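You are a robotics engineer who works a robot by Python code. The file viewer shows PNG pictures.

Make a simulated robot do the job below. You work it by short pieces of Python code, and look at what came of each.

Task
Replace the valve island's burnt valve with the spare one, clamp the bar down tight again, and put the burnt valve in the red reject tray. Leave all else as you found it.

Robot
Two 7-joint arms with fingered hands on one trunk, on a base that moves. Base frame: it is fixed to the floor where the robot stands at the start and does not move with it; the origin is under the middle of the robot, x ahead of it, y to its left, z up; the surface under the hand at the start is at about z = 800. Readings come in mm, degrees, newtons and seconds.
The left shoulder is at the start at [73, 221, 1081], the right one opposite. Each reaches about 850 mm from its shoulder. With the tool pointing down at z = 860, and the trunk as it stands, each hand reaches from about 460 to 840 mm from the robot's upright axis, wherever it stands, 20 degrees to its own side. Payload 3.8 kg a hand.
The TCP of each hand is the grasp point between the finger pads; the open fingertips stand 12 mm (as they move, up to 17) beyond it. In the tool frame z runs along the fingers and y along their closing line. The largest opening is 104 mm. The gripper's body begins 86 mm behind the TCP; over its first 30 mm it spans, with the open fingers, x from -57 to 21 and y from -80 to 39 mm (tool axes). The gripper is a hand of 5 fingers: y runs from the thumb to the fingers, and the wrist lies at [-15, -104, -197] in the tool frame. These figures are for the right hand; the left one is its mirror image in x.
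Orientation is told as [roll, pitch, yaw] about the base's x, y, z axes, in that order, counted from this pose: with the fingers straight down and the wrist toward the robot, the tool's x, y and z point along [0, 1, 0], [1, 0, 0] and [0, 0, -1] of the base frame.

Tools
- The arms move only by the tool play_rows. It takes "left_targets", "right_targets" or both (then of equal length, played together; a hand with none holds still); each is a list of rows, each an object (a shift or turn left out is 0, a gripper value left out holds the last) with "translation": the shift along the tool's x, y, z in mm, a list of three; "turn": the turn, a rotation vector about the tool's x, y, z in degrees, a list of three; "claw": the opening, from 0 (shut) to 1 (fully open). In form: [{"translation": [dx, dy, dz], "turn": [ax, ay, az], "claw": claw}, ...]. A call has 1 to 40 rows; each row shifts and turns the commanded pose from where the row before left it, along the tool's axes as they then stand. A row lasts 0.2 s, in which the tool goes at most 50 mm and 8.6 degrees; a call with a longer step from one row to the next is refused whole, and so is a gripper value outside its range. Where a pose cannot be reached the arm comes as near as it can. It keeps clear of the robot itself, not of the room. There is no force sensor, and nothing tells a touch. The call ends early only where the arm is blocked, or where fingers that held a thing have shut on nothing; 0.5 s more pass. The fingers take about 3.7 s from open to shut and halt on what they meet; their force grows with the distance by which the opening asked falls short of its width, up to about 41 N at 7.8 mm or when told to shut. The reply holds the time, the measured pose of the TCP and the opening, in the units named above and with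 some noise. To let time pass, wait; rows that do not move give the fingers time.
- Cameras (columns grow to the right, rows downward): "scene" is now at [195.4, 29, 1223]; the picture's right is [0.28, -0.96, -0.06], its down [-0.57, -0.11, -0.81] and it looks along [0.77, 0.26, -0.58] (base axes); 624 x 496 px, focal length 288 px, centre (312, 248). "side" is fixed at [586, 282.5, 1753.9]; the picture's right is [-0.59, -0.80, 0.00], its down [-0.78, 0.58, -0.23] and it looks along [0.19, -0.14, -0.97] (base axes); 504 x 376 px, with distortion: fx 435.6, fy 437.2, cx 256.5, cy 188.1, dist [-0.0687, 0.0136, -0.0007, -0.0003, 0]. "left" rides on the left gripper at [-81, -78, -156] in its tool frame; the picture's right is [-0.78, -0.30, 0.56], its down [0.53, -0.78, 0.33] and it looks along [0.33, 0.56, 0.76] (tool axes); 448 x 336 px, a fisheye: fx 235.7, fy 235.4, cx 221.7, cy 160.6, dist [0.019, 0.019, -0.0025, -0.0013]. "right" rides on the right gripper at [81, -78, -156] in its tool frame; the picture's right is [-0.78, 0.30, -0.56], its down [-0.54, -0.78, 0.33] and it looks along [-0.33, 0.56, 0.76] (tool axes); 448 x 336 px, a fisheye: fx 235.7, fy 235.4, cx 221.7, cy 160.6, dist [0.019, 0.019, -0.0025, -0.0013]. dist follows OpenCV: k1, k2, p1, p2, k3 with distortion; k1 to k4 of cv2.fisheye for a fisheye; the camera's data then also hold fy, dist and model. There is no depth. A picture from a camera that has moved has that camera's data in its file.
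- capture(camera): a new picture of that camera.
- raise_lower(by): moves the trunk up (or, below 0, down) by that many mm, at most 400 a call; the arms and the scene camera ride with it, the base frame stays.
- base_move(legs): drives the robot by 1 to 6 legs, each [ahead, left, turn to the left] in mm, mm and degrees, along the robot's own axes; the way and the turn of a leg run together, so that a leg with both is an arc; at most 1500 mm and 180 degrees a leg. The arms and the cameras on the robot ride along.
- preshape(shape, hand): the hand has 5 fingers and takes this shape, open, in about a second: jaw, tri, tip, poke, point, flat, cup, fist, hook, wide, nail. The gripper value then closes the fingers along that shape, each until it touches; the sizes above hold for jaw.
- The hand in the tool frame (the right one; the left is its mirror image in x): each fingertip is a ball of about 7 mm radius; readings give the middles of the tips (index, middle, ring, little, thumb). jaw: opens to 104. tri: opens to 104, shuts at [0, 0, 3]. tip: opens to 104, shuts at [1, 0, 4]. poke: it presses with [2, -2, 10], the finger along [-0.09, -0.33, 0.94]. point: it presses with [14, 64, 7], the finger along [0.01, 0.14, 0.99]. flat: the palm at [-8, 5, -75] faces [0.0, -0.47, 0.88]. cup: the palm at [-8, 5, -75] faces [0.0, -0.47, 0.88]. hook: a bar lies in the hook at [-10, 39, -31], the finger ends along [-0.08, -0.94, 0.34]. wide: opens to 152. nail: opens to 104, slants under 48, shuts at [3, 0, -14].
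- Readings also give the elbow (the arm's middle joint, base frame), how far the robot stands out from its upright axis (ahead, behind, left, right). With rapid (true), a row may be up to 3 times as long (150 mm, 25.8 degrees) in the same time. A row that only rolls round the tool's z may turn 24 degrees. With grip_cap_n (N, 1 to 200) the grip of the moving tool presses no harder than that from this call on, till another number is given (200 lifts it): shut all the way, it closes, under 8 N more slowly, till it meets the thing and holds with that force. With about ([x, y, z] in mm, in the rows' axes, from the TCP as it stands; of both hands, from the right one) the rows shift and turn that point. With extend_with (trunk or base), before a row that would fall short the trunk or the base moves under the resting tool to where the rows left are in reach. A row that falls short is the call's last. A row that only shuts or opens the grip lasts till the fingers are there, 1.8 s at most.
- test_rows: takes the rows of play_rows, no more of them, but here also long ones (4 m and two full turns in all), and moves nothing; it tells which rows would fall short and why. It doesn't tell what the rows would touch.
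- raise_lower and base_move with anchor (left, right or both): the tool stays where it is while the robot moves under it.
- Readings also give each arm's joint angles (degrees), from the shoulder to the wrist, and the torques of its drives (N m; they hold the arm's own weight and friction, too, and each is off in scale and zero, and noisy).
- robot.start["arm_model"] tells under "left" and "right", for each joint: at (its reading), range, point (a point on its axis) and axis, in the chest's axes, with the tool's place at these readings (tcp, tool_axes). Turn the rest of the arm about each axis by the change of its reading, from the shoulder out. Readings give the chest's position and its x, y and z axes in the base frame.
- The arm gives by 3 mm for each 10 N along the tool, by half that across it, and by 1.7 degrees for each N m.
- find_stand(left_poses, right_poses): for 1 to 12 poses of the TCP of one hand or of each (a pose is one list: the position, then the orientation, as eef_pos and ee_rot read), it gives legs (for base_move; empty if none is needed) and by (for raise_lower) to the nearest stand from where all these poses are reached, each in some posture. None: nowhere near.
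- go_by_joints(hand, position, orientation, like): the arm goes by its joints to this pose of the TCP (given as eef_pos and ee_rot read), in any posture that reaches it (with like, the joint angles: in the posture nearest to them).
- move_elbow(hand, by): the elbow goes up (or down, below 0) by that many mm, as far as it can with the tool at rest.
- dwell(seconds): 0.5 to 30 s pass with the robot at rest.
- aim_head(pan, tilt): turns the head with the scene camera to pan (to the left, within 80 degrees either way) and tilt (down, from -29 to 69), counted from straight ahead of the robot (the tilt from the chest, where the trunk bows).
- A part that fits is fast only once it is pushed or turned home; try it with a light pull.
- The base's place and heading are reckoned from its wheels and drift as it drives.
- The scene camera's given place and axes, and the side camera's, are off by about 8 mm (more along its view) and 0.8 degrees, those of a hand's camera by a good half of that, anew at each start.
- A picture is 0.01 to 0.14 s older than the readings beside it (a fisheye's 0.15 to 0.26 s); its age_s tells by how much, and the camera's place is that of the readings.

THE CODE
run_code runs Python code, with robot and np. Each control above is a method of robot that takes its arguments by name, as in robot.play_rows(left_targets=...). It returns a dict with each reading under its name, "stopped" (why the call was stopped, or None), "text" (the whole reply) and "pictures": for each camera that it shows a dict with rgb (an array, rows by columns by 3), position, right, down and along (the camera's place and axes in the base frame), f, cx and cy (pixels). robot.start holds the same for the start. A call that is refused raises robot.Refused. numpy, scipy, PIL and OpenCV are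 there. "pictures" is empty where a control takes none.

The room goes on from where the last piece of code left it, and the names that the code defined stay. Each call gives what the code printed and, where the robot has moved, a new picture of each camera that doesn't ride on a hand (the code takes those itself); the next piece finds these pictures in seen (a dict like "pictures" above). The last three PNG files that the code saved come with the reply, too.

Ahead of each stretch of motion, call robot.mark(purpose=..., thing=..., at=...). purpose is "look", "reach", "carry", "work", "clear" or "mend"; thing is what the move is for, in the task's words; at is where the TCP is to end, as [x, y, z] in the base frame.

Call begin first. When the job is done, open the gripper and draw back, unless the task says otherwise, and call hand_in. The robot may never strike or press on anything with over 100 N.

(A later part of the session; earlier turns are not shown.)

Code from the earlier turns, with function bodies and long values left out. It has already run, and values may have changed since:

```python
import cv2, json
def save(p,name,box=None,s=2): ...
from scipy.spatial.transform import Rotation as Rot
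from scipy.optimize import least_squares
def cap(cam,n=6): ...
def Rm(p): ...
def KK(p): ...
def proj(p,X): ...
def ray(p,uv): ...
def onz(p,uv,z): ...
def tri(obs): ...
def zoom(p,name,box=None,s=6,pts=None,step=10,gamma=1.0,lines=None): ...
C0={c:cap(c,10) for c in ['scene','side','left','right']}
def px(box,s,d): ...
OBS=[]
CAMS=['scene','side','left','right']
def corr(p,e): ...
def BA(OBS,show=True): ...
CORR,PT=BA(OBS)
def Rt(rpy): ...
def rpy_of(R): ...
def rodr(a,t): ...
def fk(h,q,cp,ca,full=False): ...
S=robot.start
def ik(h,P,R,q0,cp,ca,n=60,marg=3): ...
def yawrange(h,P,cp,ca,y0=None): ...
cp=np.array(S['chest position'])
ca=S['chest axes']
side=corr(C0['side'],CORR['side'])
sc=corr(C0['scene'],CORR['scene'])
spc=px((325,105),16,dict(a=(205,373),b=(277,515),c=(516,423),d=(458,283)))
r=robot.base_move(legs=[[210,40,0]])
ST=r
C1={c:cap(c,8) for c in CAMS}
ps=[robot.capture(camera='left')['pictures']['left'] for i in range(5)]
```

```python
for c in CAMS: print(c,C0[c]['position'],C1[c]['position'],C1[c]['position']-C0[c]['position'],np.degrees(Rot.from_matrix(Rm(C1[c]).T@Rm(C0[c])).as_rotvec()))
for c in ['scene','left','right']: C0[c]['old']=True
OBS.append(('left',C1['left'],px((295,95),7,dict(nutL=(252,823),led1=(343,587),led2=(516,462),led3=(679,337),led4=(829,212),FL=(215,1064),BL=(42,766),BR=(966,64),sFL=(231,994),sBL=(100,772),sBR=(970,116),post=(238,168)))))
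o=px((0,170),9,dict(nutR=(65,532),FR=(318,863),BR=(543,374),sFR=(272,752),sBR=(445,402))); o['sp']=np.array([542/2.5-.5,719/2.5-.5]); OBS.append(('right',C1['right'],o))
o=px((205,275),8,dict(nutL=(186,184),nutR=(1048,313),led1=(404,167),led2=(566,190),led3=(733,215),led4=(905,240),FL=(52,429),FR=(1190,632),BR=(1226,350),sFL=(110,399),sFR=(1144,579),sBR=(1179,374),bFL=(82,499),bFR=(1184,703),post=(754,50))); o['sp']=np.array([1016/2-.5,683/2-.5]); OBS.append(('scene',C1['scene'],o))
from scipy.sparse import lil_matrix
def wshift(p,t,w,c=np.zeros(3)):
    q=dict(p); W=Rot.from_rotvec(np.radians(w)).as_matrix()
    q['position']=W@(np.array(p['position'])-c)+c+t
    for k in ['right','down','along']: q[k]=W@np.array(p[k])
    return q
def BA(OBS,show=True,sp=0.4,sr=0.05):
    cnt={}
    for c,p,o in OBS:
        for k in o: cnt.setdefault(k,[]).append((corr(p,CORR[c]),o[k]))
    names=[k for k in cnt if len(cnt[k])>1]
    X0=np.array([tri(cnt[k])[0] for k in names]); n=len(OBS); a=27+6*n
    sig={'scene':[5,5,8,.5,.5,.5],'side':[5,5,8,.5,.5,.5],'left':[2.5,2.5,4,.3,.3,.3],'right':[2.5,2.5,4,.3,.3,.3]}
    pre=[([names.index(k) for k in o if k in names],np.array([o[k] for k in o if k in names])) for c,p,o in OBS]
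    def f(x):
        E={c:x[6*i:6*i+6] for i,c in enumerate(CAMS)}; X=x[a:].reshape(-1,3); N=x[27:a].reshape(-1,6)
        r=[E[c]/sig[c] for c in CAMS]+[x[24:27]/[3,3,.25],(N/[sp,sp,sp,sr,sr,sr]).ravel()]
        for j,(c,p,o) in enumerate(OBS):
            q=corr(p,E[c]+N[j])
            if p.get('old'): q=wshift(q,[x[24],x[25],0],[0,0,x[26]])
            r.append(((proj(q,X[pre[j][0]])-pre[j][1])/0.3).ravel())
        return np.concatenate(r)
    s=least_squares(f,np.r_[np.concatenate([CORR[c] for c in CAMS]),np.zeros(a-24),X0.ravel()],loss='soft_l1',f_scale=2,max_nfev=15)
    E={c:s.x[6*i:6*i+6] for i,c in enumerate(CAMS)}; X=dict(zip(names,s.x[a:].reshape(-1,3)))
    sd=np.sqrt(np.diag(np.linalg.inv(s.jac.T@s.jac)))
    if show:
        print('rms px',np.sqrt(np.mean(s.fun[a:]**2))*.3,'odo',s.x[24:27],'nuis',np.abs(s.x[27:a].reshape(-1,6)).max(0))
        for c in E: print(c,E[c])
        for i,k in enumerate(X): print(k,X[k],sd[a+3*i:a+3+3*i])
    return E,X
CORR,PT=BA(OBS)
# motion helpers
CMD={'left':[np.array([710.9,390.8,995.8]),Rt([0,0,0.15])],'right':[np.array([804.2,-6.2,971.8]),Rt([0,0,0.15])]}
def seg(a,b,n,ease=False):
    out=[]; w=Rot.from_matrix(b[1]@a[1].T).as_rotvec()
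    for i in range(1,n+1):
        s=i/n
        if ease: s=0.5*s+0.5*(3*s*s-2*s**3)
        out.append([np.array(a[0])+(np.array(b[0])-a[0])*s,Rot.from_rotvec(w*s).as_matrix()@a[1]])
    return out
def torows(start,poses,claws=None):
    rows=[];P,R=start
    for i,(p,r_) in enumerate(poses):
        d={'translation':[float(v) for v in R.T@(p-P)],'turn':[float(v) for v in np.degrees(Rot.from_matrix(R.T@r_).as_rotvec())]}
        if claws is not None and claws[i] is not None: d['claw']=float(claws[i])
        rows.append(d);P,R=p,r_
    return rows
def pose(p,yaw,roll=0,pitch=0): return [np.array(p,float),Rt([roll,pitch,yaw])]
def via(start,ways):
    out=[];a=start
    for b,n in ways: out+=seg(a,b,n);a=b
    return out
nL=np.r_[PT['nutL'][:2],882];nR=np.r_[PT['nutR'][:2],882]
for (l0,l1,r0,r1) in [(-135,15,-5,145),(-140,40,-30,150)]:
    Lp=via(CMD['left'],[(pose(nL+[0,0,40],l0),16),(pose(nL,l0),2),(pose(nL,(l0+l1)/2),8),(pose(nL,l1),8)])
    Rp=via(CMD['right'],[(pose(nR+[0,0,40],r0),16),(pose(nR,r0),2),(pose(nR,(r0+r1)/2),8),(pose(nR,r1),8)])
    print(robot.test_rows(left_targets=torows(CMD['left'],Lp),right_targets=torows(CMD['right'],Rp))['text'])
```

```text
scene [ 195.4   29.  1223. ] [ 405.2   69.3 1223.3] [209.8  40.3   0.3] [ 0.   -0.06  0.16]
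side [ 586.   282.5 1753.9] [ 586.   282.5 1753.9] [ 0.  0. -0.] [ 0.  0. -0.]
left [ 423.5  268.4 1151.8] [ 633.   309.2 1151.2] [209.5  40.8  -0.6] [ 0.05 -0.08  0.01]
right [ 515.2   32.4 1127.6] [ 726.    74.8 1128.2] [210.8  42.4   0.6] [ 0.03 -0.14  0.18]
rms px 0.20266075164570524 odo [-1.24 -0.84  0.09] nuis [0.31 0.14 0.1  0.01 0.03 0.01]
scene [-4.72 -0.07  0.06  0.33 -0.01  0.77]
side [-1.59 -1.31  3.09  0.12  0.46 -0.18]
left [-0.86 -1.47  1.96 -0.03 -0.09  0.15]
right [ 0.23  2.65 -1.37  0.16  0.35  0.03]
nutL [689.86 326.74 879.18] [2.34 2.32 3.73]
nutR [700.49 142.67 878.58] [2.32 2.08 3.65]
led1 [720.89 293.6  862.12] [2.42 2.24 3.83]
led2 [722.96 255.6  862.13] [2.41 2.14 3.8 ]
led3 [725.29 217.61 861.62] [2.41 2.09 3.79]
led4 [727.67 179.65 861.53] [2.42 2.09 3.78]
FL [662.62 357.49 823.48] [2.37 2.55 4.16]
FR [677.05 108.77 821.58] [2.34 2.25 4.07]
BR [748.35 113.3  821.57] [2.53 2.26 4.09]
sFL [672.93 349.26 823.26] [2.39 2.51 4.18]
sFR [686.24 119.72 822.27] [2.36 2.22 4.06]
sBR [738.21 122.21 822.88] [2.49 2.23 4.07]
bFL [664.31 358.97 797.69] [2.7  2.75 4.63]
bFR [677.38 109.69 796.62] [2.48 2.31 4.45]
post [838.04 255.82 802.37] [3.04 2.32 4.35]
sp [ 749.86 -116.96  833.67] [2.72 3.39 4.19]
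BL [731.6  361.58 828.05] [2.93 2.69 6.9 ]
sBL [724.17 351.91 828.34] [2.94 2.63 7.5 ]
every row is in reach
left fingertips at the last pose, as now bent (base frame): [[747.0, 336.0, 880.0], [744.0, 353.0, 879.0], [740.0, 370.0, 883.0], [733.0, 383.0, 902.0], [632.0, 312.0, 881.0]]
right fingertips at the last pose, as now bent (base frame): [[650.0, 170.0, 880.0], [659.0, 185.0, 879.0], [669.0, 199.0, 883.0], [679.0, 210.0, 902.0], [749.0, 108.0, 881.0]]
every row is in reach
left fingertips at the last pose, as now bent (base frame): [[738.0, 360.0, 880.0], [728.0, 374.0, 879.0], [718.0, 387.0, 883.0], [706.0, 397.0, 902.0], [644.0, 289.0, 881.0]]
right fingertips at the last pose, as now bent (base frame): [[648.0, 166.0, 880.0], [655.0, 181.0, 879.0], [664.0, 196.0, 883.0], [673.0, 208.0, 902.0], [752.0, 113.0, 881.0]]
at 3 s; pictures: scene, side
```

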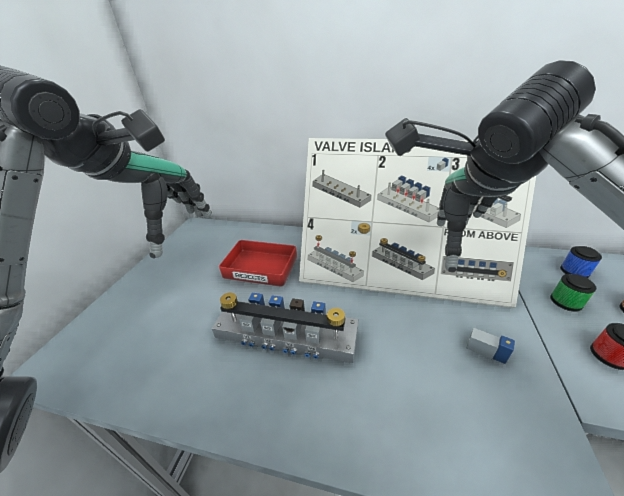

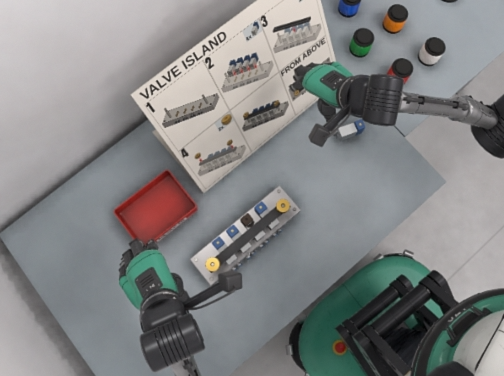

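```python
LOG=[]
def show(r,hands=('left','right'),tips=True):
    print('t',r['t'],'stopped',r['stopped'])
    for h in hands:
        print(h,r[h+'_eef_pos'],r[h+'_ee_rot'],'err',np.array(r[h+'_eef_pos'])-CMD[h][0],'w',r[h+'_grip_width'],'elb',r[h+'_elbow'])
        if tips: print('   tips',np.array(r[h+'_fingertips']).tolist(),'\n   q',list(r[h+'_joint angles']),'tq',list(r[h+'_joint torques']))
def play(L=None,R=None,cl=None,cr=None,quiet=False,**kw):
    global ST
    a={}
    def cc(c,n): return c if (c is None or isinstance(c,list)) else [c]*n
    if L is not None: a['left_targets']=torows(CMD['left'],L,cc(cl,len(L)))
    if R is not None: a['right_targets']=torows(CMD['right'],R,cc(cr,len(R)))
    r=robot.play_rows(**a,**kw); ST=r
    if L is not None: CMD['left']=[L[-1][0].copy(),L[-1][1].copy()]
    if R is not None: CMD['right']=[R[-1][0].copy(),R[-1][1].copy()]
    LOG.append(({h:[CMD[h][0].copy(),CMD[h][1].copy()] for h in CMD},{k:v for k,v in r.items() if k!='pictures'}))
    if r['stopped']: print(r['text'])
    if not quiet: show(r,[h for h,x in (('left',L),('right',R)) if x is not None])
    return r
robot.mark(purpose='reach',thing='thumb nuts of the bar',at=[690,327,884])
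r=robot.preshape(shape='tri',hand='left'); show(r)
r=robot.preshape(shape='tri',hand='right'); show(r)
r=play(seg(CMD['left'],pose([697,350,955],-68),9),seg(CMD['right'],pose([735,90,945],-8),9),0.55,0.55)
print(r['text'])
C2={c:cap(c,6) for c in ['left','right']}
zoom(C2['left'],'a.png',None,2.5,step=50,pts=proj(corr(C2['left'],CORR['left']),list(PT.values())))
zoom(C2['right'],'b.png',None,2.5,step=50,pts=proj(corr(C2['right'],CORR['right']),list(PT.values())))
```

```text
t 3.4 stopped None
left [710.6, 391.8, 995.3] [0.0, 0.0, 0.2] err [-0.3  1.  -0.5] w 102.0 elb [419.9, 467.7, 926.5]
   tips [[-9.4, 58.0, 3.2], [8.8, 59.0, 4.2], [25.3, -7.8, -50.8], [35.9, -10.0, -56.9], [0.1, -60.3, 2.2]] 
   q [47.1, 44.1, 7.0, 117.9, 48.5, -111.9, 15.5] tq [7.58, 6.84, 5.55, 3.2, -0.22, 0.95, 0.06]
right [805.2, -6.2, 972.2] [0.1, 0.1, 0.1] err [1.  0.  0.4] w 103.9 elb [555.0, -266.7, 1000.3]
   tips [[6.3, 57.2, 2.4], [-10.7, 59.1, 4.0], [-27.9, 58.4, -0.4], [-42.4, 56.7, -18.7], [-0.3, -58.8, 2.4]] 
   q [82.7, 21.3, -50.9, 97.3, 39.0, -101.9, 51.3] tq [15.42, -0.93, 6.62, 2.77, -0.55, 0.46, 0.26]
t 4.3 stopped None
left [710.6, 391.8, 995.3] [0.0, 0.0, 0.2] err [-0.3  1.  -0.5] w 102.0 elb [419.9, 467.7, 926.5]
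   tips [[-9.4, 58.0, 3.2], [8.8, 59.0, 4.2], [25.5, -7.1, -55.0], [37.0, -8.7, -61.9], [0.1, -60.3, 2.2]] 
   q [47.1, 44.1, 7.0, 117.8, 48.5, -111.8, 15.4] tq [7.45, 6.86, 5.44, 3.27, -0.24, 0.92, 0.05]
right [805.1, -6.2, 972.2] [0.1, 0.1, 0.0] err [0.9 0.  0.4] w 102.0 elb [555.0, -266.7, 1000.3]
   tips [[9.1, 58.0, 2.8], [-8.5, 59.2, 3.9], [-25.0, -6.6, -51.2], [-36.6, -10.3, -57.2], [0.2, -60.3, 2.3]] 
   q [82.7, 21.2, -50.9, 97.3, 38.9, -102.0, 51.3] tq [15.46, -1.02, 6.54, 2.55, -0.55, 0.45, 0.24]
t 6.6 stopped None
left [696.9, 350.9, 955.2] [0.3, 0.2, -68.1] err [-0.1  0.9  0.2] w 56.7 elb [406.3, 501.9, 964.1]
   tips [[-7.7, 35.8, 4.1], [7.7, 36.2, 3.8], [25.5, -7.1, -55.0], [36.5, -8.0, -62.4], [0.8, -36.5, 3.7]] 
   q [49.5, 55.7, -6.1, 101.5, 93.5, -101.0, -39.9] tq [7.51, 6.93, 8.46, 3.29, 0.39, 0.78, 0.09]
right [735.4, 89.9, 946.4] [0.1, -0.3, -8.0] err [ 0.4 -0.1  1.4] w 56.8 elb [567.1, -210.2, 1024.3]
   tips [[9.8, 36.7, 3.8], [-9.5, 35.9, 3.7], [-24.6, -6.8, -55.9], [-36.8, -7.8, -62.0], [-0.9, -36.7, 2.9]] 
   q [89.4, 11.6, -67.1, 100.5, 40.3, -108.8, 78.2] tq [13.8, -0.92, 7.22, 1.67, -0.68, 0.2, 0.21]
t: 6.6
left_eef_pos: [696.9, 350.9, 955.2]
left_ee_rot: [0.3, 0.2, -68.1]
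left_grip_width: 56.7
left_shape: tri
left_fingertips: [[-7.7, 35.8, 4.1], [7.7, 36.2, 3.8], [25.5, -7.1, -55.0], [36.5, -8.0, -62.4], [0.8, -36.5, 3.7]]
left_joint angles: [49.5, 55.7, -6.1, 101.5, 93.5, -101.0, -39.9]
left_joint torques: [7.51, 6.93, 8.46, 3.29, 0.39, 0.78, 0.09]
left_elbow: [406.3, 501.9, 964.1]
right_eef_pos: [735.4, 89.9, 946.4]
right_ee_rot: [0.1, -0.3, -8.0]
right_grip_width: 56.8
right_shape: tri
right_fingertips: [[9.8, 36.7, 3.8], [-9.5, 35.9, 3.7], [-24.6, -6.8, -55.9], [-36.8, -7.8, -62.0], [-0.9, -36.7, 2.9]]
right_joint angles: [89.4, 11.6, -67.1, 100.5, 40.3, -108.8, 78.2]
right_joint torques: [13.8, -0.92, 7.22, 1.67, -0.68, 0.2, 0.21]
right_elbow: [567.1, -210.2, 1024.3]
left joints allow a turn about the tool's z of: [130.0, -110.0]
right joints allow a turn about the tool's z of: [100.0, -170.0]
trunk travel left (down, up): [-166.0, 291.0]
robot x, y, heading: [211.7, 43.6, 0.1]
stands out: [592.0, 373.0, 534.0, 337.0]
chest position: [244.4, 39.2, 1089.1]
chest axes: [[0.9757, 0.0026, -0.219], [-0.0027, 1.0, -0.0002], [0.219, 0.0008, 0.9757]]
head pan, tilt: [16.4, 23.3]
at 7 s; pictures: scene, side, a.png, b.png
```

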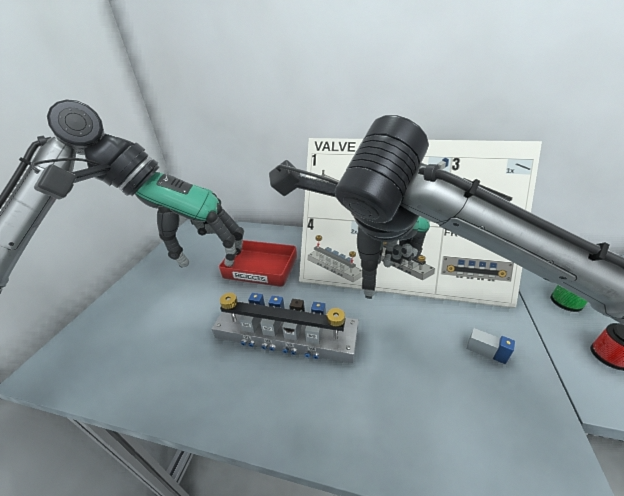

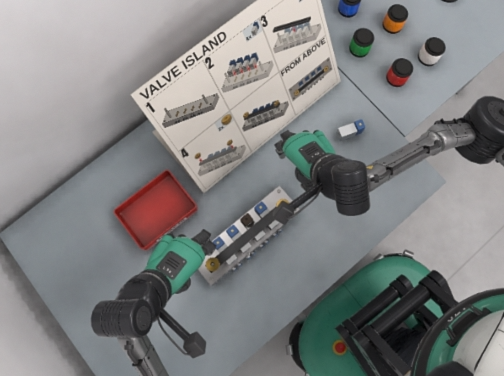

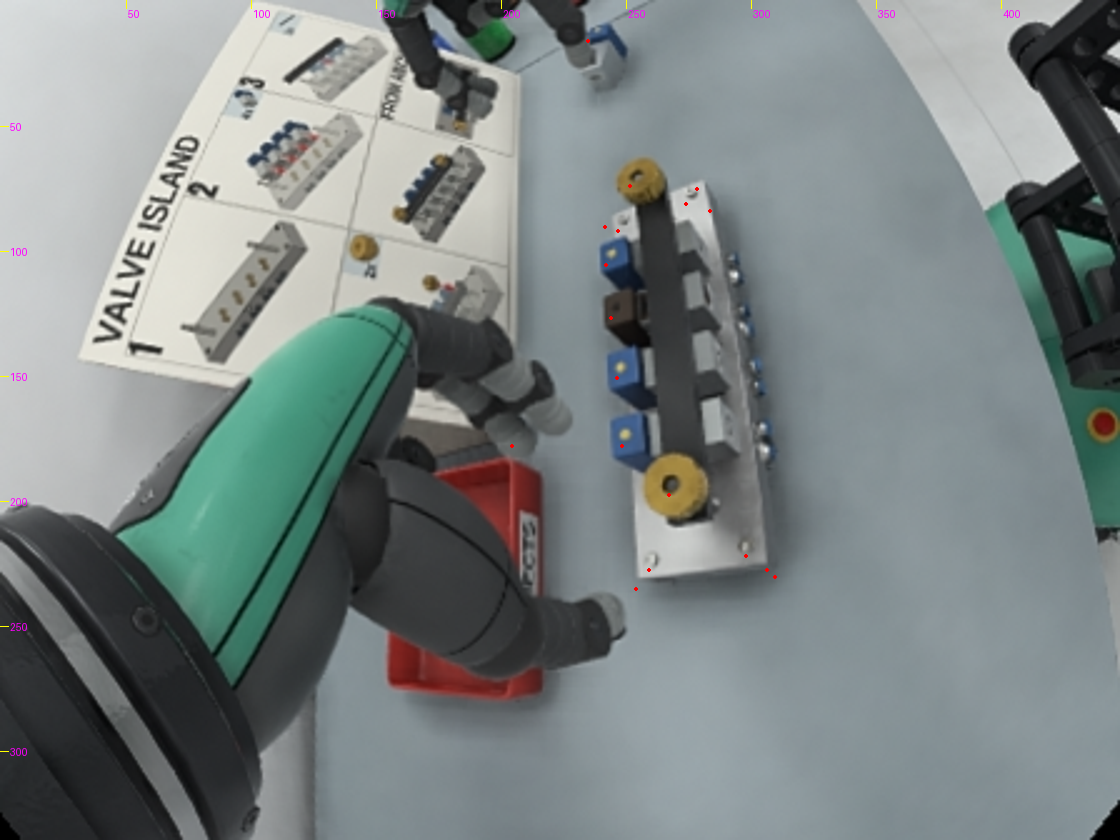

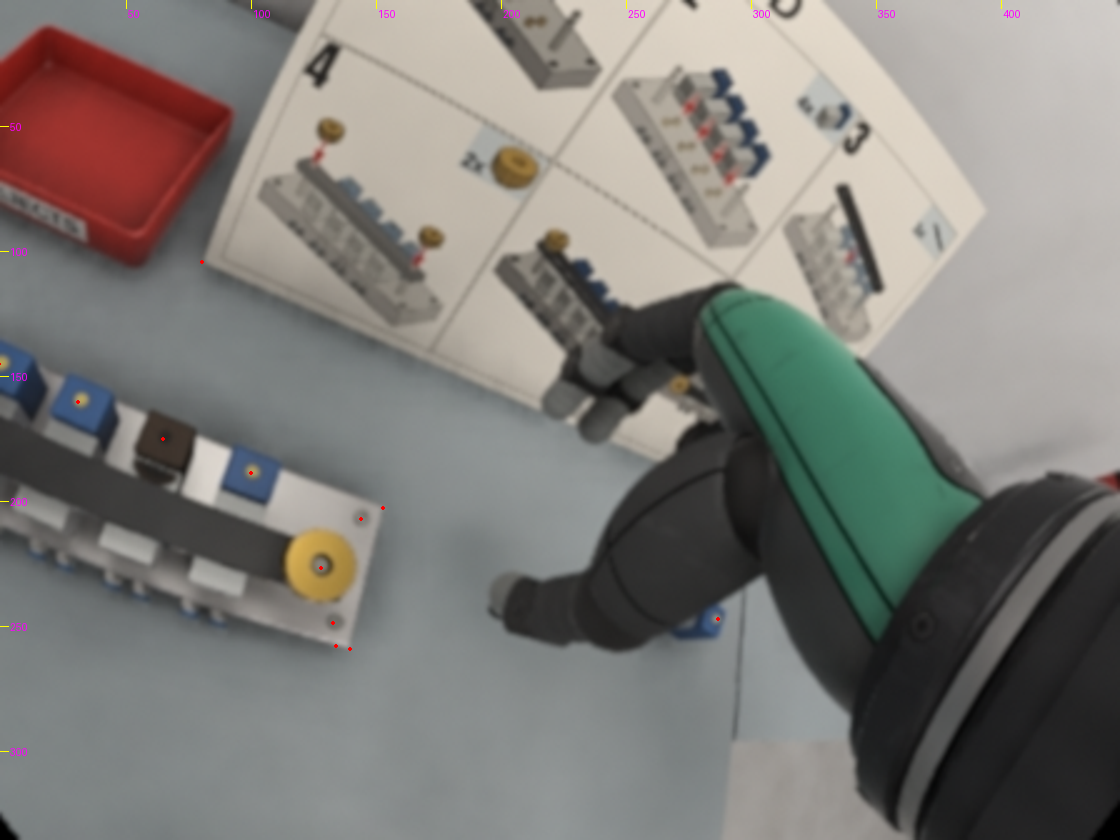

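```python
r=play(seg(CMD['left'],pose([689,325,912],-135),9),seg(CMD['right'],pose([700,141,912],-15),9),0.42,0.42)
C3={c:cap(c,6) for c in CAMS}
zoom(C2['left'],'a.png',(225,55,325,245),6)
zoom(C2['right'],'b.png',(0,130,165,270),7)
zoom(C3['left'],'c.png',None,2.5,step=50,pts=proj(corr(C3['left'],CORR['left']),list(PT.values())))
```

```text
t 8.9 stopped None
left [688.7, 325.2, 913.2] [0.0, -0.1, -135.0] err [-0.3  0.2  1.2] w 43.4 elb [468.0, 486.5, 1030.5]
   tips [[-8.1, 29.0, 4.0], [9.2, 29.3, 3.8], [25.5, -7.1, -55.0], [36.8, -8.1, -61.6], [-0.2, -30.5, 2.9]] 
   q [83.3, 54.2, -57.1, 81.8, 114.1, -115.4, -99.0] tq [9.08, 1.86, 9.63, 2.13, 0.66, -0.3, 0.11]
right [699.6, 140.5, 911.2] [-0.3, 0.0, -14.9] err [-0.4 -0.5 -0.8] w 41.9 elb [577.1, -175.6, 1069.8]
   tips [[8.0, 29.4, 4.1], [-8.9, 29.1, 2.9], [-24.6, -6.8, -55.9], [-36.8, -7.8, -62.0], [0.8, -28.8, 3.7]] 
   q [99.8, 4.3, -82.9, 96.5, 51.1, -106.0, 99.2] tq [14.29, -0.28, 7.51, 0.49, -0.63, -0.2, 0.21]
at 9 s; pictures: scene, side, a.png, b.png, c.png
```

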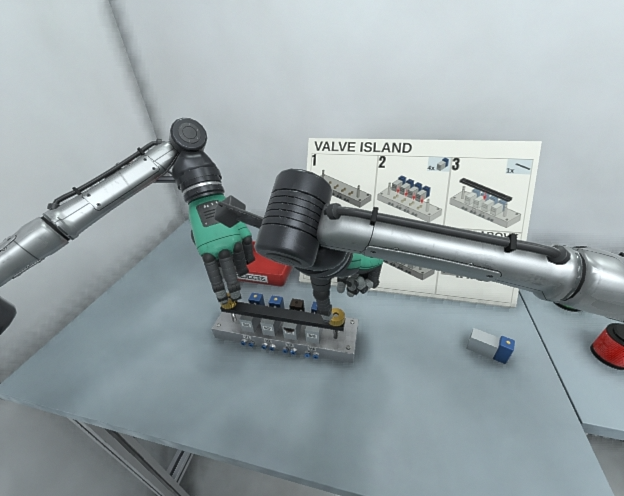

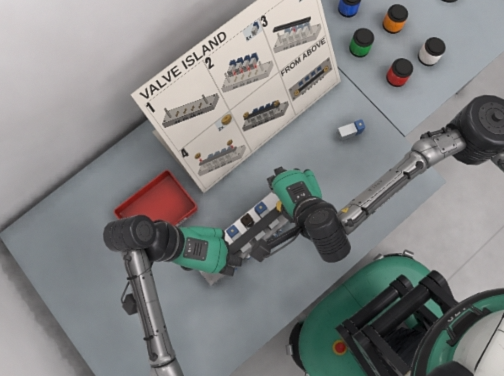

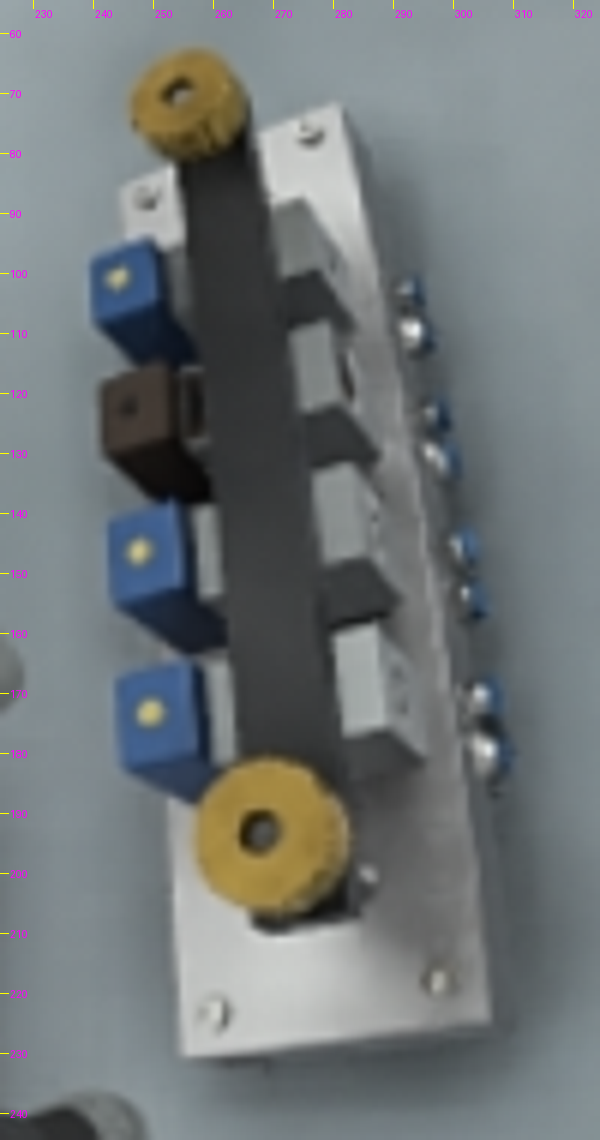

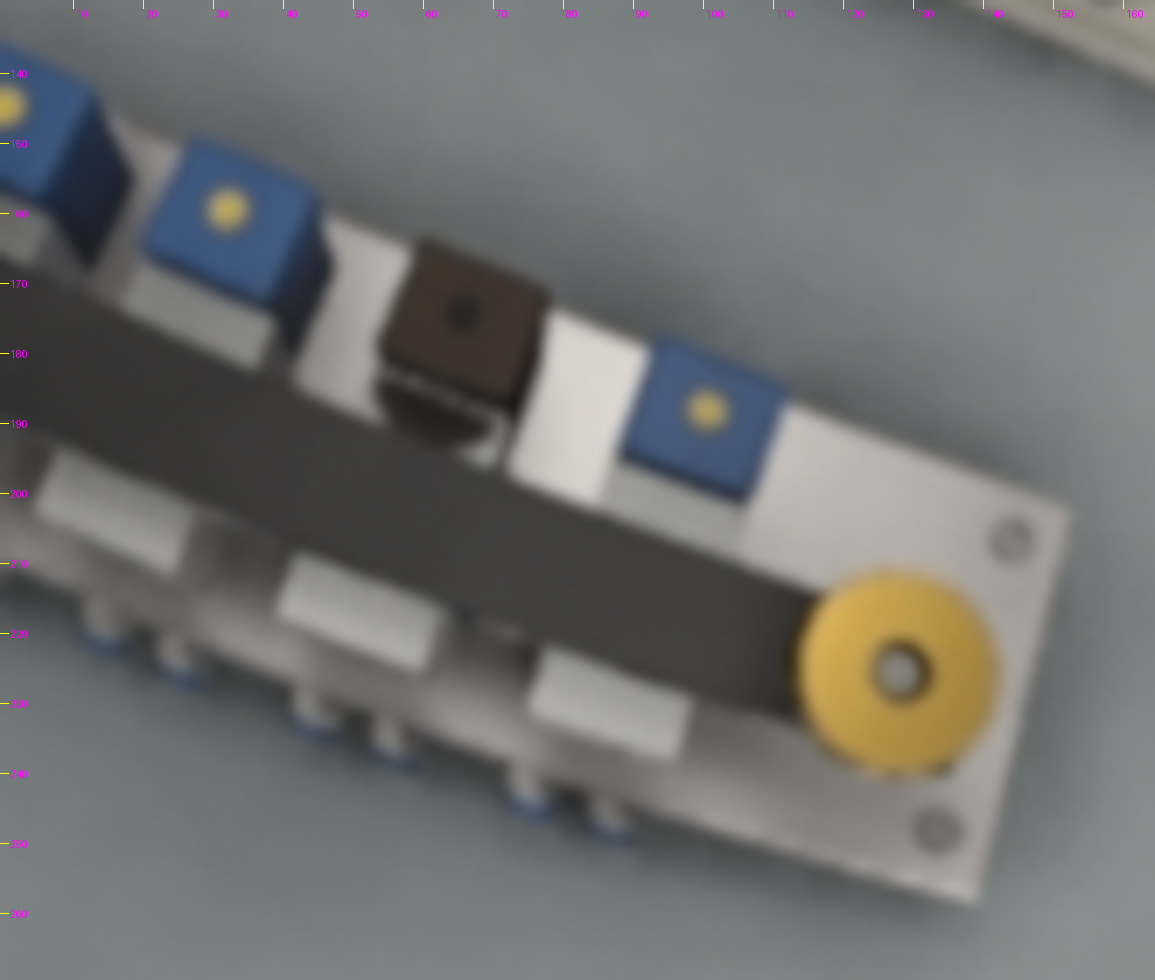

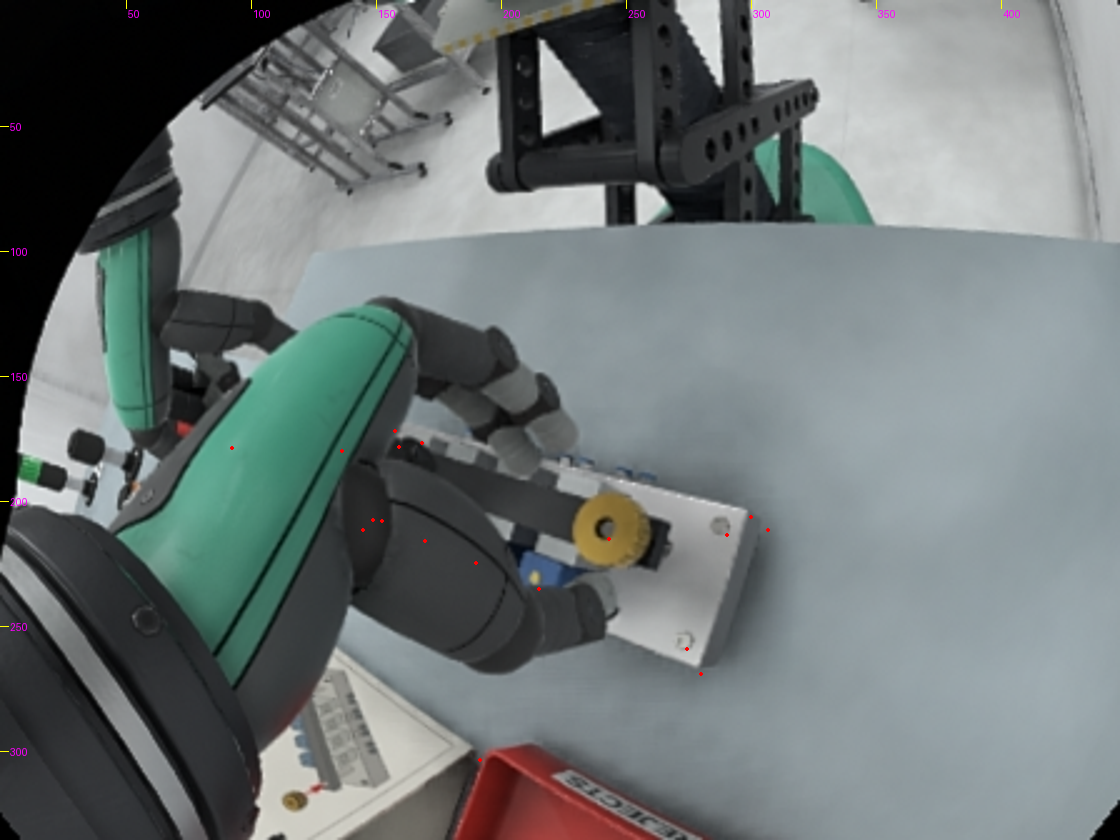

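```python
def tipsW(h,r=None):
    r=r or ST; return CMD[h][0]+np.array(r[h+'_fingertips'])[[0,1,4]]@CMD[h][1].T
zoom(C3['left'],'a.png',(175,145,315,315),7,pts=proj(corr(C3['left'],CORR['left']),tipsW('left')))
zoom(C3['right'],'b.png',(60,90,260,260),6,pts=proj(corr(C3['right'],CORR['right']),tipsW('right')))
```

```text
at 9 s; pictures: a.png, b.png
```

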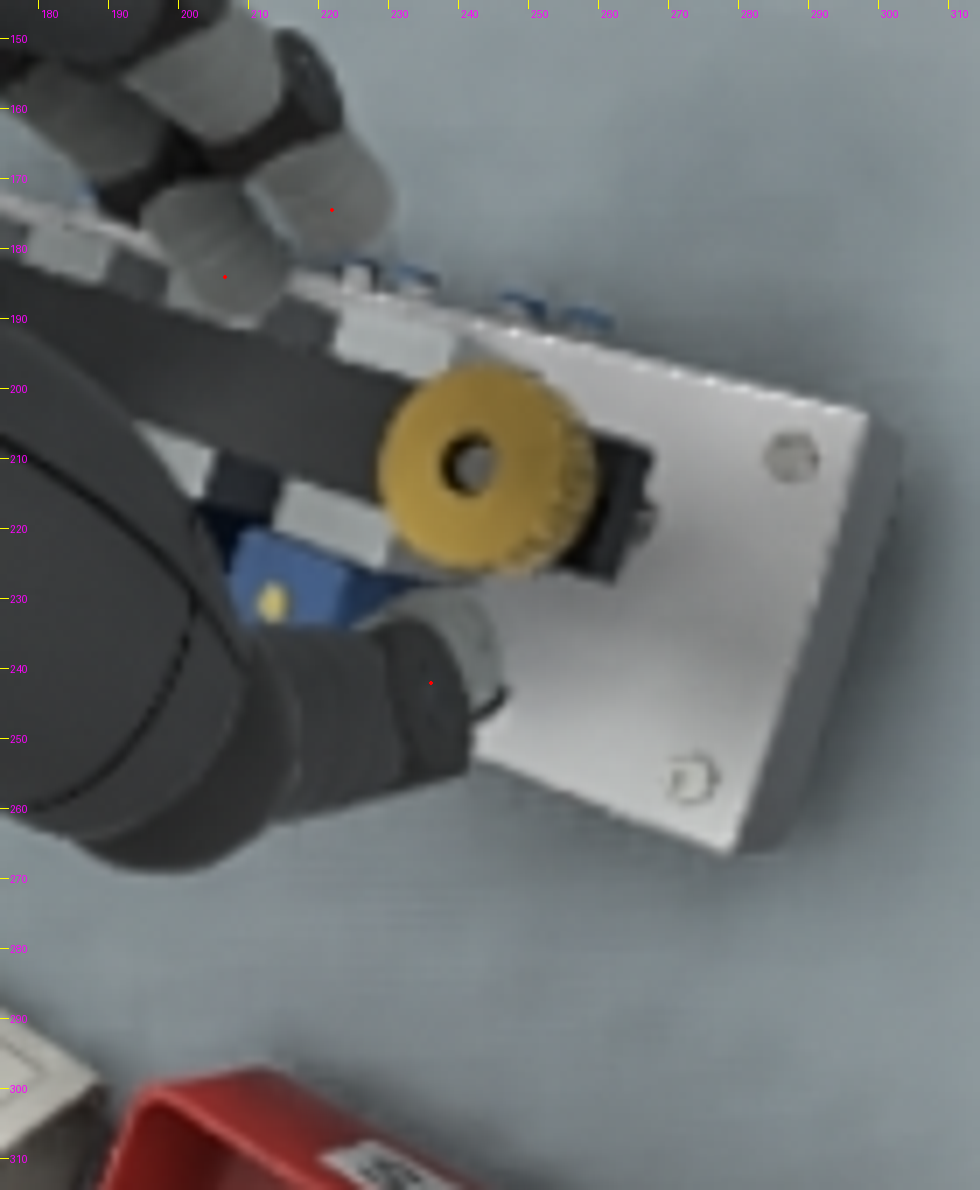

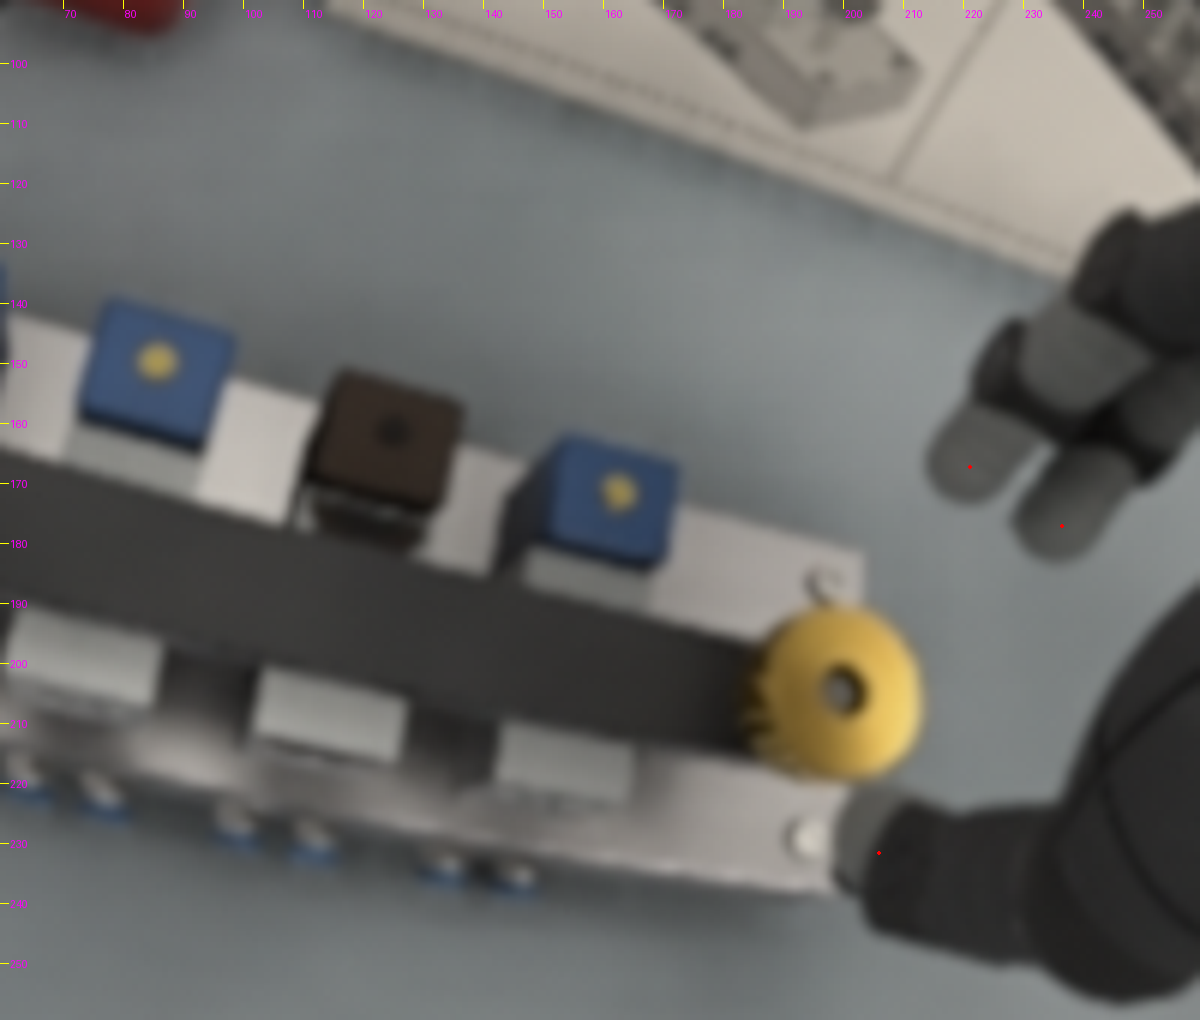

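```python
OBS.append(('left',C2['left'],px((225,55),6,dict(nutL=(261,832),nutR=(179,93),led1=(150,713),led2=(139,551),led3=(128,407),led4=(118,278),FL=(492,1020),BL=(181,1058),FR=(341,102),BR=(117,186),sFL=(437,978),sBL=(213,1015),sFR=(309,131),sBR=(147,196)))))
OBS.append(('right',C2['right'],px((0,130),7,dict(nutR=(900,671),led2=(227,209),led3=(463,313),led4=(707,411),FR=(978,904),BR=(1072,509),sFR=(938,830),sBR=(1011,539)))))
OBS.append(('left',C3['left'],px((175,145),7,dict(nutL=(468,464),led1=(272,602),FL=(868,414),BL=(731,855),sFL=(790,457),sBL=(692,778),post=(103,1083)))))
OBS.append(('right',C3['right'],px((60,90),6,dict(nutR=(845,690),led2=(157,361),led3=(394,430),led4=(619,493),BR=(864,550),sFR=(811,838),sBR=(827,583)))))
CORR,PT=BA(OBS)
```

```text
rms px 0.2565979037364877 odo [-1.21 -0.1   0.05] nuis [0.71 0.54 0.3  0.43 0.14 0.39]
scene [-7.43  1.27 -2.53  0.31 -0.3   0.84]
side [-1.57 -0.18  1.85  0.14  0.27 -0.49]
left [ 0.23  0.06 -0.28 -0.02 -0.1   0.32]
right [ 0.26  5.13 -4.83  0.4   0.19 -0.06]
nutL [687.72 325.83 879.2 ] [0.43 0.47 2.48]
nutR [697.07 141.93 879.86] [0.74 0.97 2.39]
led1 [718.23 292.43 863.02] [0.5  0.56 2.51]
led2 [720.32 254.47 862.9 ] [0.58 0.65 2.5 ]
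led3 [722.38 216.48 862.62] [0.63 0.76 2.47]
led4 [724.38 178.49 862.78] [0.7  0.88 2.46]
FL [660.85 357.   822.61] [0.45 0.46 2.66]
FR [673.22 107.96 823.29] [0.85 1.11 2.5 ]
BR [744.66 112.15 823.34] [0.87 1.1  2.51]
sFL [670.8  347.82 824.11] [0.45 0.46 2.66]
sFR [682.48 118.47 825.04] [0.83 1.08 2.51]
sBR [734.53 121.01 824.89] [0.84 1.07 2.51]
bFL [661.9  357.67 798.12] [1.36 1.04 3.14]
bFR [674.06 108.75 798.12] [1.17 1.17 2.87]
post [834.76 254.03 803.85] [0.94 0.79 2.71]
sp [ 744.89 -117.6   836.57] [1.43 1.83 2.66]
BL [730.93 360.72 824.42] [0.61 0.5  2.91]
sBL [722.44 351.09 825.96] [0.53 0.5  2.85]
at 9 s; pictures: none, as the robot has not moved
```

```python
cm={'left':[pose([710.9,390.8,995.8],.15),pose([697,350,955],-68),pose([689,325,912],-135)],'right':[pose([804.2,-6.2,971.8],.15),pose([735,90,945],-8),pose([700,141,912],-15)]}
HE={}
for h in cm:
    T=[];RR=[]
    for C,(P_,R_) in zip([C1,C2,C3],cm[h]):
        T.append(R_.T@(C[h]['position']-P_)); RR.append(Rm(C[h])@R_)
    m=Rot.from_matrix(np.array(RR)).mean().as_matrix(); HE[h]=(np.mean(T,0),m)
    print(h,np.array(T),[np.degrees(Rot.from_matrix(a@m.T).as_rotvec()) for a in RR])
def camat(h,ps,p):
    q=dict(p); q['position']=ps[0]+ps[1]@HE[h][0]; q['right'],q['down'],q['along']=HE[h][1]@ps[1].T; return q
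OB2=[]
for c,p,o in OBS:
    for i,C in enumerate([C1,C2,C3]):
        if c in cm and p is C.get(c): p=camat(c,cm[c][i],p)
    OB2.append((c,p,o))
E2,PT2=BA(OB2,sp=.5,sr=.12)
E1,PT1=BA(OBS,sp=.5,sr=.12)
```

```text
left [[ -81.4   -78.11 -155.4 ]
 [ -82.56  -76.5  -156.7 ]
 [ -82.31  -77.64 -155.6 ]] [array([-0.03,  0.02,  0.03]), array([ 0.14, -0.04, -0.14]), array([-0.11,  0.02,  0.12])]
right [[  81.2   -77.99 -156.4 ]
 [  81.06  -77.84 -154.7 ]
 [  80.47  -77.57 -155.3 ]] [array([ 0.08,  0.11, -0.06]), array([-0.09, -0.13, -0.07]), array([0.01, 0.02, 0.12])]
rms px 0.22472174586200547 odo [-1.46 -0.75  0.05] nuis [0.33 0.28 0.26 0.49 0.25 0.42]
scene [-5.51  1.3  -2.51  0.33 -0.2   0.9 ]
side [-1.38 -1.25  0.48  0.12  0.27 -0.39]
left [ 0.   -0.14  0.58  0.08 -0.17  0.42]
right [ 0.58  4.33 -3.32  0.44  0.15  0.04]
nutL [688.62 325.37 877.73] [0.58 0.6  2.57]
nutR [698.41 140.79 878.34] [0.91 1.18 2.49]
led1 [719.41 291.88 861.32] [0.67 0.7  2.62]
led2 [721.63 253.84 861.25] [0.74 0.8  2.61]
led3 [723.71 215.68 861.02] [0.8  0.93 2.59]
led4 [725.73 177.53 861.23] [0.87 1.06 2.57]
FL [661.6  356.57 820.81] [0.63 0.62 2.81]
FR [674.47 106.6  821.78] [1.04 1.34 2.66]
BR [745.99 110.93 821.89] [1.06 1.34 2.68]
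sFL [671.66 347.41 822.33] [0.63 0.62 2.8 ]
sFR [683.69 117.15 823.58] [1.   1.3  2.66]
sBR [735.86 119.81 823.33] [1.03 1.3  2.67]
bFL [662.62 357.1  796.4 ] [1.44 1.13 3.27]
bFR [675.1  107.39 796.74] [1.32 1.39 3.04]
post [836.57 253.45 801.72] [1.17 0.97 2.9 ]
sp [ 746.6  -119.34  835.22] [1.7  2.3  2.85]
BL [732.04 360.46 822.3 ] [0.76 0.67 3.05]
sBL [723.54 350.76 823.86] [0.71 0.66 2.99]
rms px 0.22247224208372746 odo [-0.96 -0.28  0.05] nuis [0.38 0.19 0.4  0.54 0.21 0.56]
scene [-6.74  0.87 -1.99  0.35 -0.25  0.9 ]
side [-1.55 -0.6   1.89  0.13  0.27 -0.39]
left [-0.04 -0.42  0.06  0.1  -0.14  0.39]
right [-0.    4.41 -4.12  0.42  0.13  0.02]
nutL [688.06 325.66 878.78] [0.58 0.6  2.59]
nutR [697.82 141.76 879.39] [0.91 1.18 2.51]
led1 [718.74 292.29 862.43] [0.67 0.69 2.64]
led2 [720.93 254.31 862.35] [0.74 0.79 2.63]
led3 [723.01 216.31 862.13] [0.79 0.93 2.61]
led4 [725.04 178.33 862.32] [0.87 1.07 2.59]
FL [661.06 356.79 822.07] [0.63 0.61 2.83]
FR [673.99 107.67 822.89] [1.03 1.35 2.67]
BR [745.33 111.94 822.97] [1.06 1.34 2.7 ]
sFL [671.11 347.66 823.59] [0.63 0.61 2.82]
sFR [683.2  118.18 824.68] [1.   1.31 2.68]
sBR [735.22 120.81 824.42] [1.02 1.3  2.69]
bFL [662.22 357.4  797.58] [1.44 1.13 3.29]
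bFR [674.56 108.4  798.01] [1.31 1.4  3.06]
post [835.57 254.   802.96] [1.18 0.96 2.91]
sp [ 745.73 -117.7   836.58] [1.68 2.31 2.86]
BL [731.31 360.73 823.54] [0.76 0.66 3.07]
sBL [722.83 351.05 825.12] [0.71 0.65 3.01]
at 9 s; pictures: none, as the robot has not moved
```

```python
C3b={c:cap(c,6) for c in ['left','right']}
for h in ['left','right']:
    print(C3[h]['position'],C3b[h]['position'],C3[h]['age_s'],C3b[h]['age_s'])
    g=lambda p,b:np.float32(p['rgb'].mean(2))[b[1]:b[3],b[0]:b[2]]
    b=(250,190,314,274) if h=='left' else (70,130,190,240)
    print(cv2.phaseCorrelate(g(C3[h],b),g(C3b[h],b)))
for c,p,o in OBS:
    ks=[k for k in o if k in PT1]
    d=proj(corr(p,E1[c]),[PT1[k] for k in ks])-np.array([o[k] for k in ks]); print(c,d.mean(0),d.std(0))
zoom(C3b['left'],'a.png',None,2.5,step=50)
```

```text
[ 685.7  438.1 1067.6] [ 685.7  438.1 1067.6] 0.218 0.218
((-0.0010435531197856562, 0.013095043874734813), 0.9996395606133673)
[ 645.9  238.8 1067.3] [ 645.9  238.8 1067.3] 0.215 0.215
((0.008737405173768309, 0.01680061364292129), 0.9760836283365886)
scene [-0.35  0.33] [0.13 0.23]
side [-0.14  0.05] [0.13 0.12]
left [1.16 0.13] [0.26 0.53]
right [-1.08 -0.1 ] [0.13 0.28]
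left [-0.05 -0.14] [0.45 0.35]
right [0.5  0.11] [0.25 0.26]
scene [0.09 0.06] [0.16 0.19]
left [-1.17  1.94] [0.76 0.39]
right [0.38 0.3 ] [0.25 0.19]
left [0.22 0.04] [0.09 0.21]
right [-0.52  0.59] [0.4  0.17]
at 9 s; pictures: a.png
```

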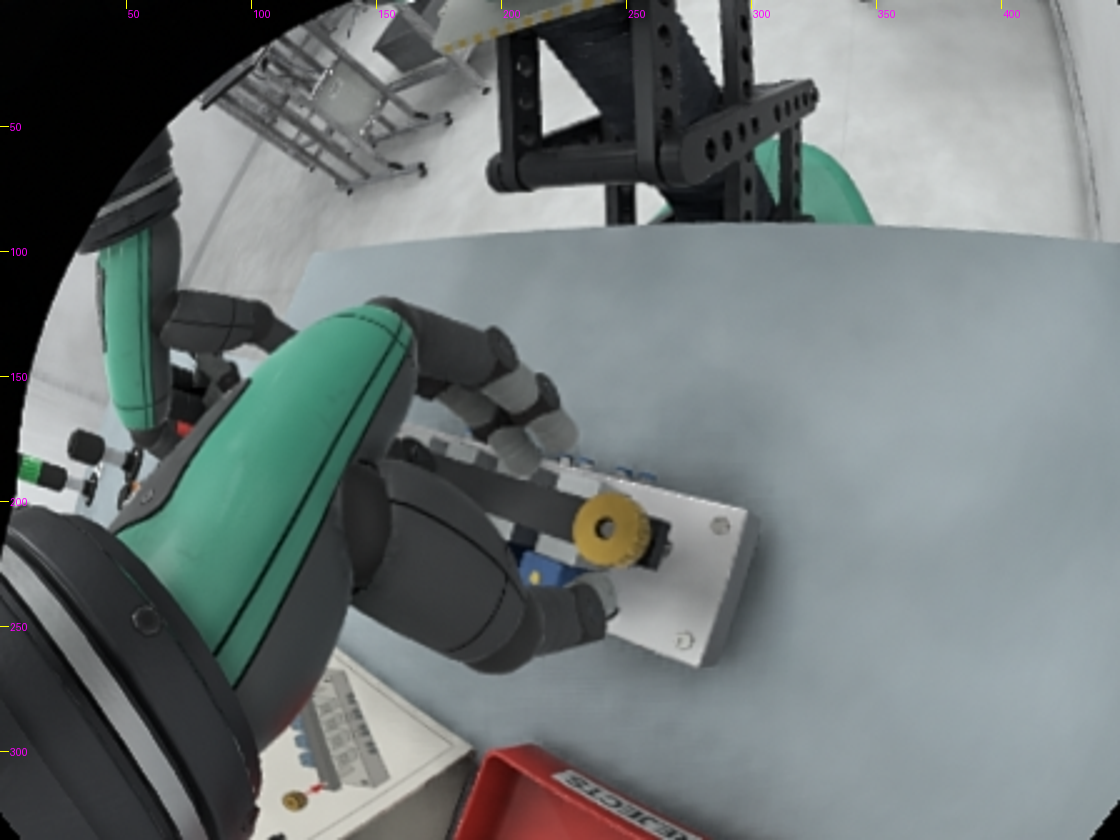

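```python
CORR,PT=E1,PT1
for h,ob in [('left',px((175,145),7,dict(i=(337,202),m=(236,271)))),('right',px((60,90),6,dict(i=(968,461),m=(1055,519))))]:
    s=-1 if h=='left' else 1
    p=corr(camat(h,CMD[h],C3[h]),CORR[h])
    T=CMD[h][0]+np.array([[8.7*s,29.2,3.7],[-8.7*s,29.2,3.7]])@CMD[h][1].T
    print(h,proj(p,T)-np.array([ob['i'],ob['m']]))
    k='nutL' if h=='left' else 'nutR'
    print(onz(p,OBS[-2 if h=='left' else -1][2][k],879))
def circ(c,r,n=40): 
    t=np.linspace(0,2*np.pi,n); return np.array(c)+r*np.stack([np.cos(t),np.sin(t),0*t],1)
p=corr(C1['scene'],CORR['scene'])
zoom(p,'a.png',(315,300,360,345),20,lines=[proj(p,circ(PT['nutR'],14)),proj(p,circ(PT['nutR']-[0,0,12],14))])
p=corr(C3['left'],CORR['left'])
zoom(p,'b.png',(220,185,275,240),16,lines=[proj(p,circ(PT['nutL'],14)),proj(p,circ(PT['nutL'],4)),proj(p,circ(PT['nutL']-[0,0,12],14))])
```

```text
left [[-1.21 -1.69]
 [-1.87 -1.63]]
[688.51 325.33 879.  ]
right [[-0.33 -2.36]
 [-0.04 -1.94]]
[698.61 141.58 879.  ]
at 9 s; pictures: a.png, b.png
```

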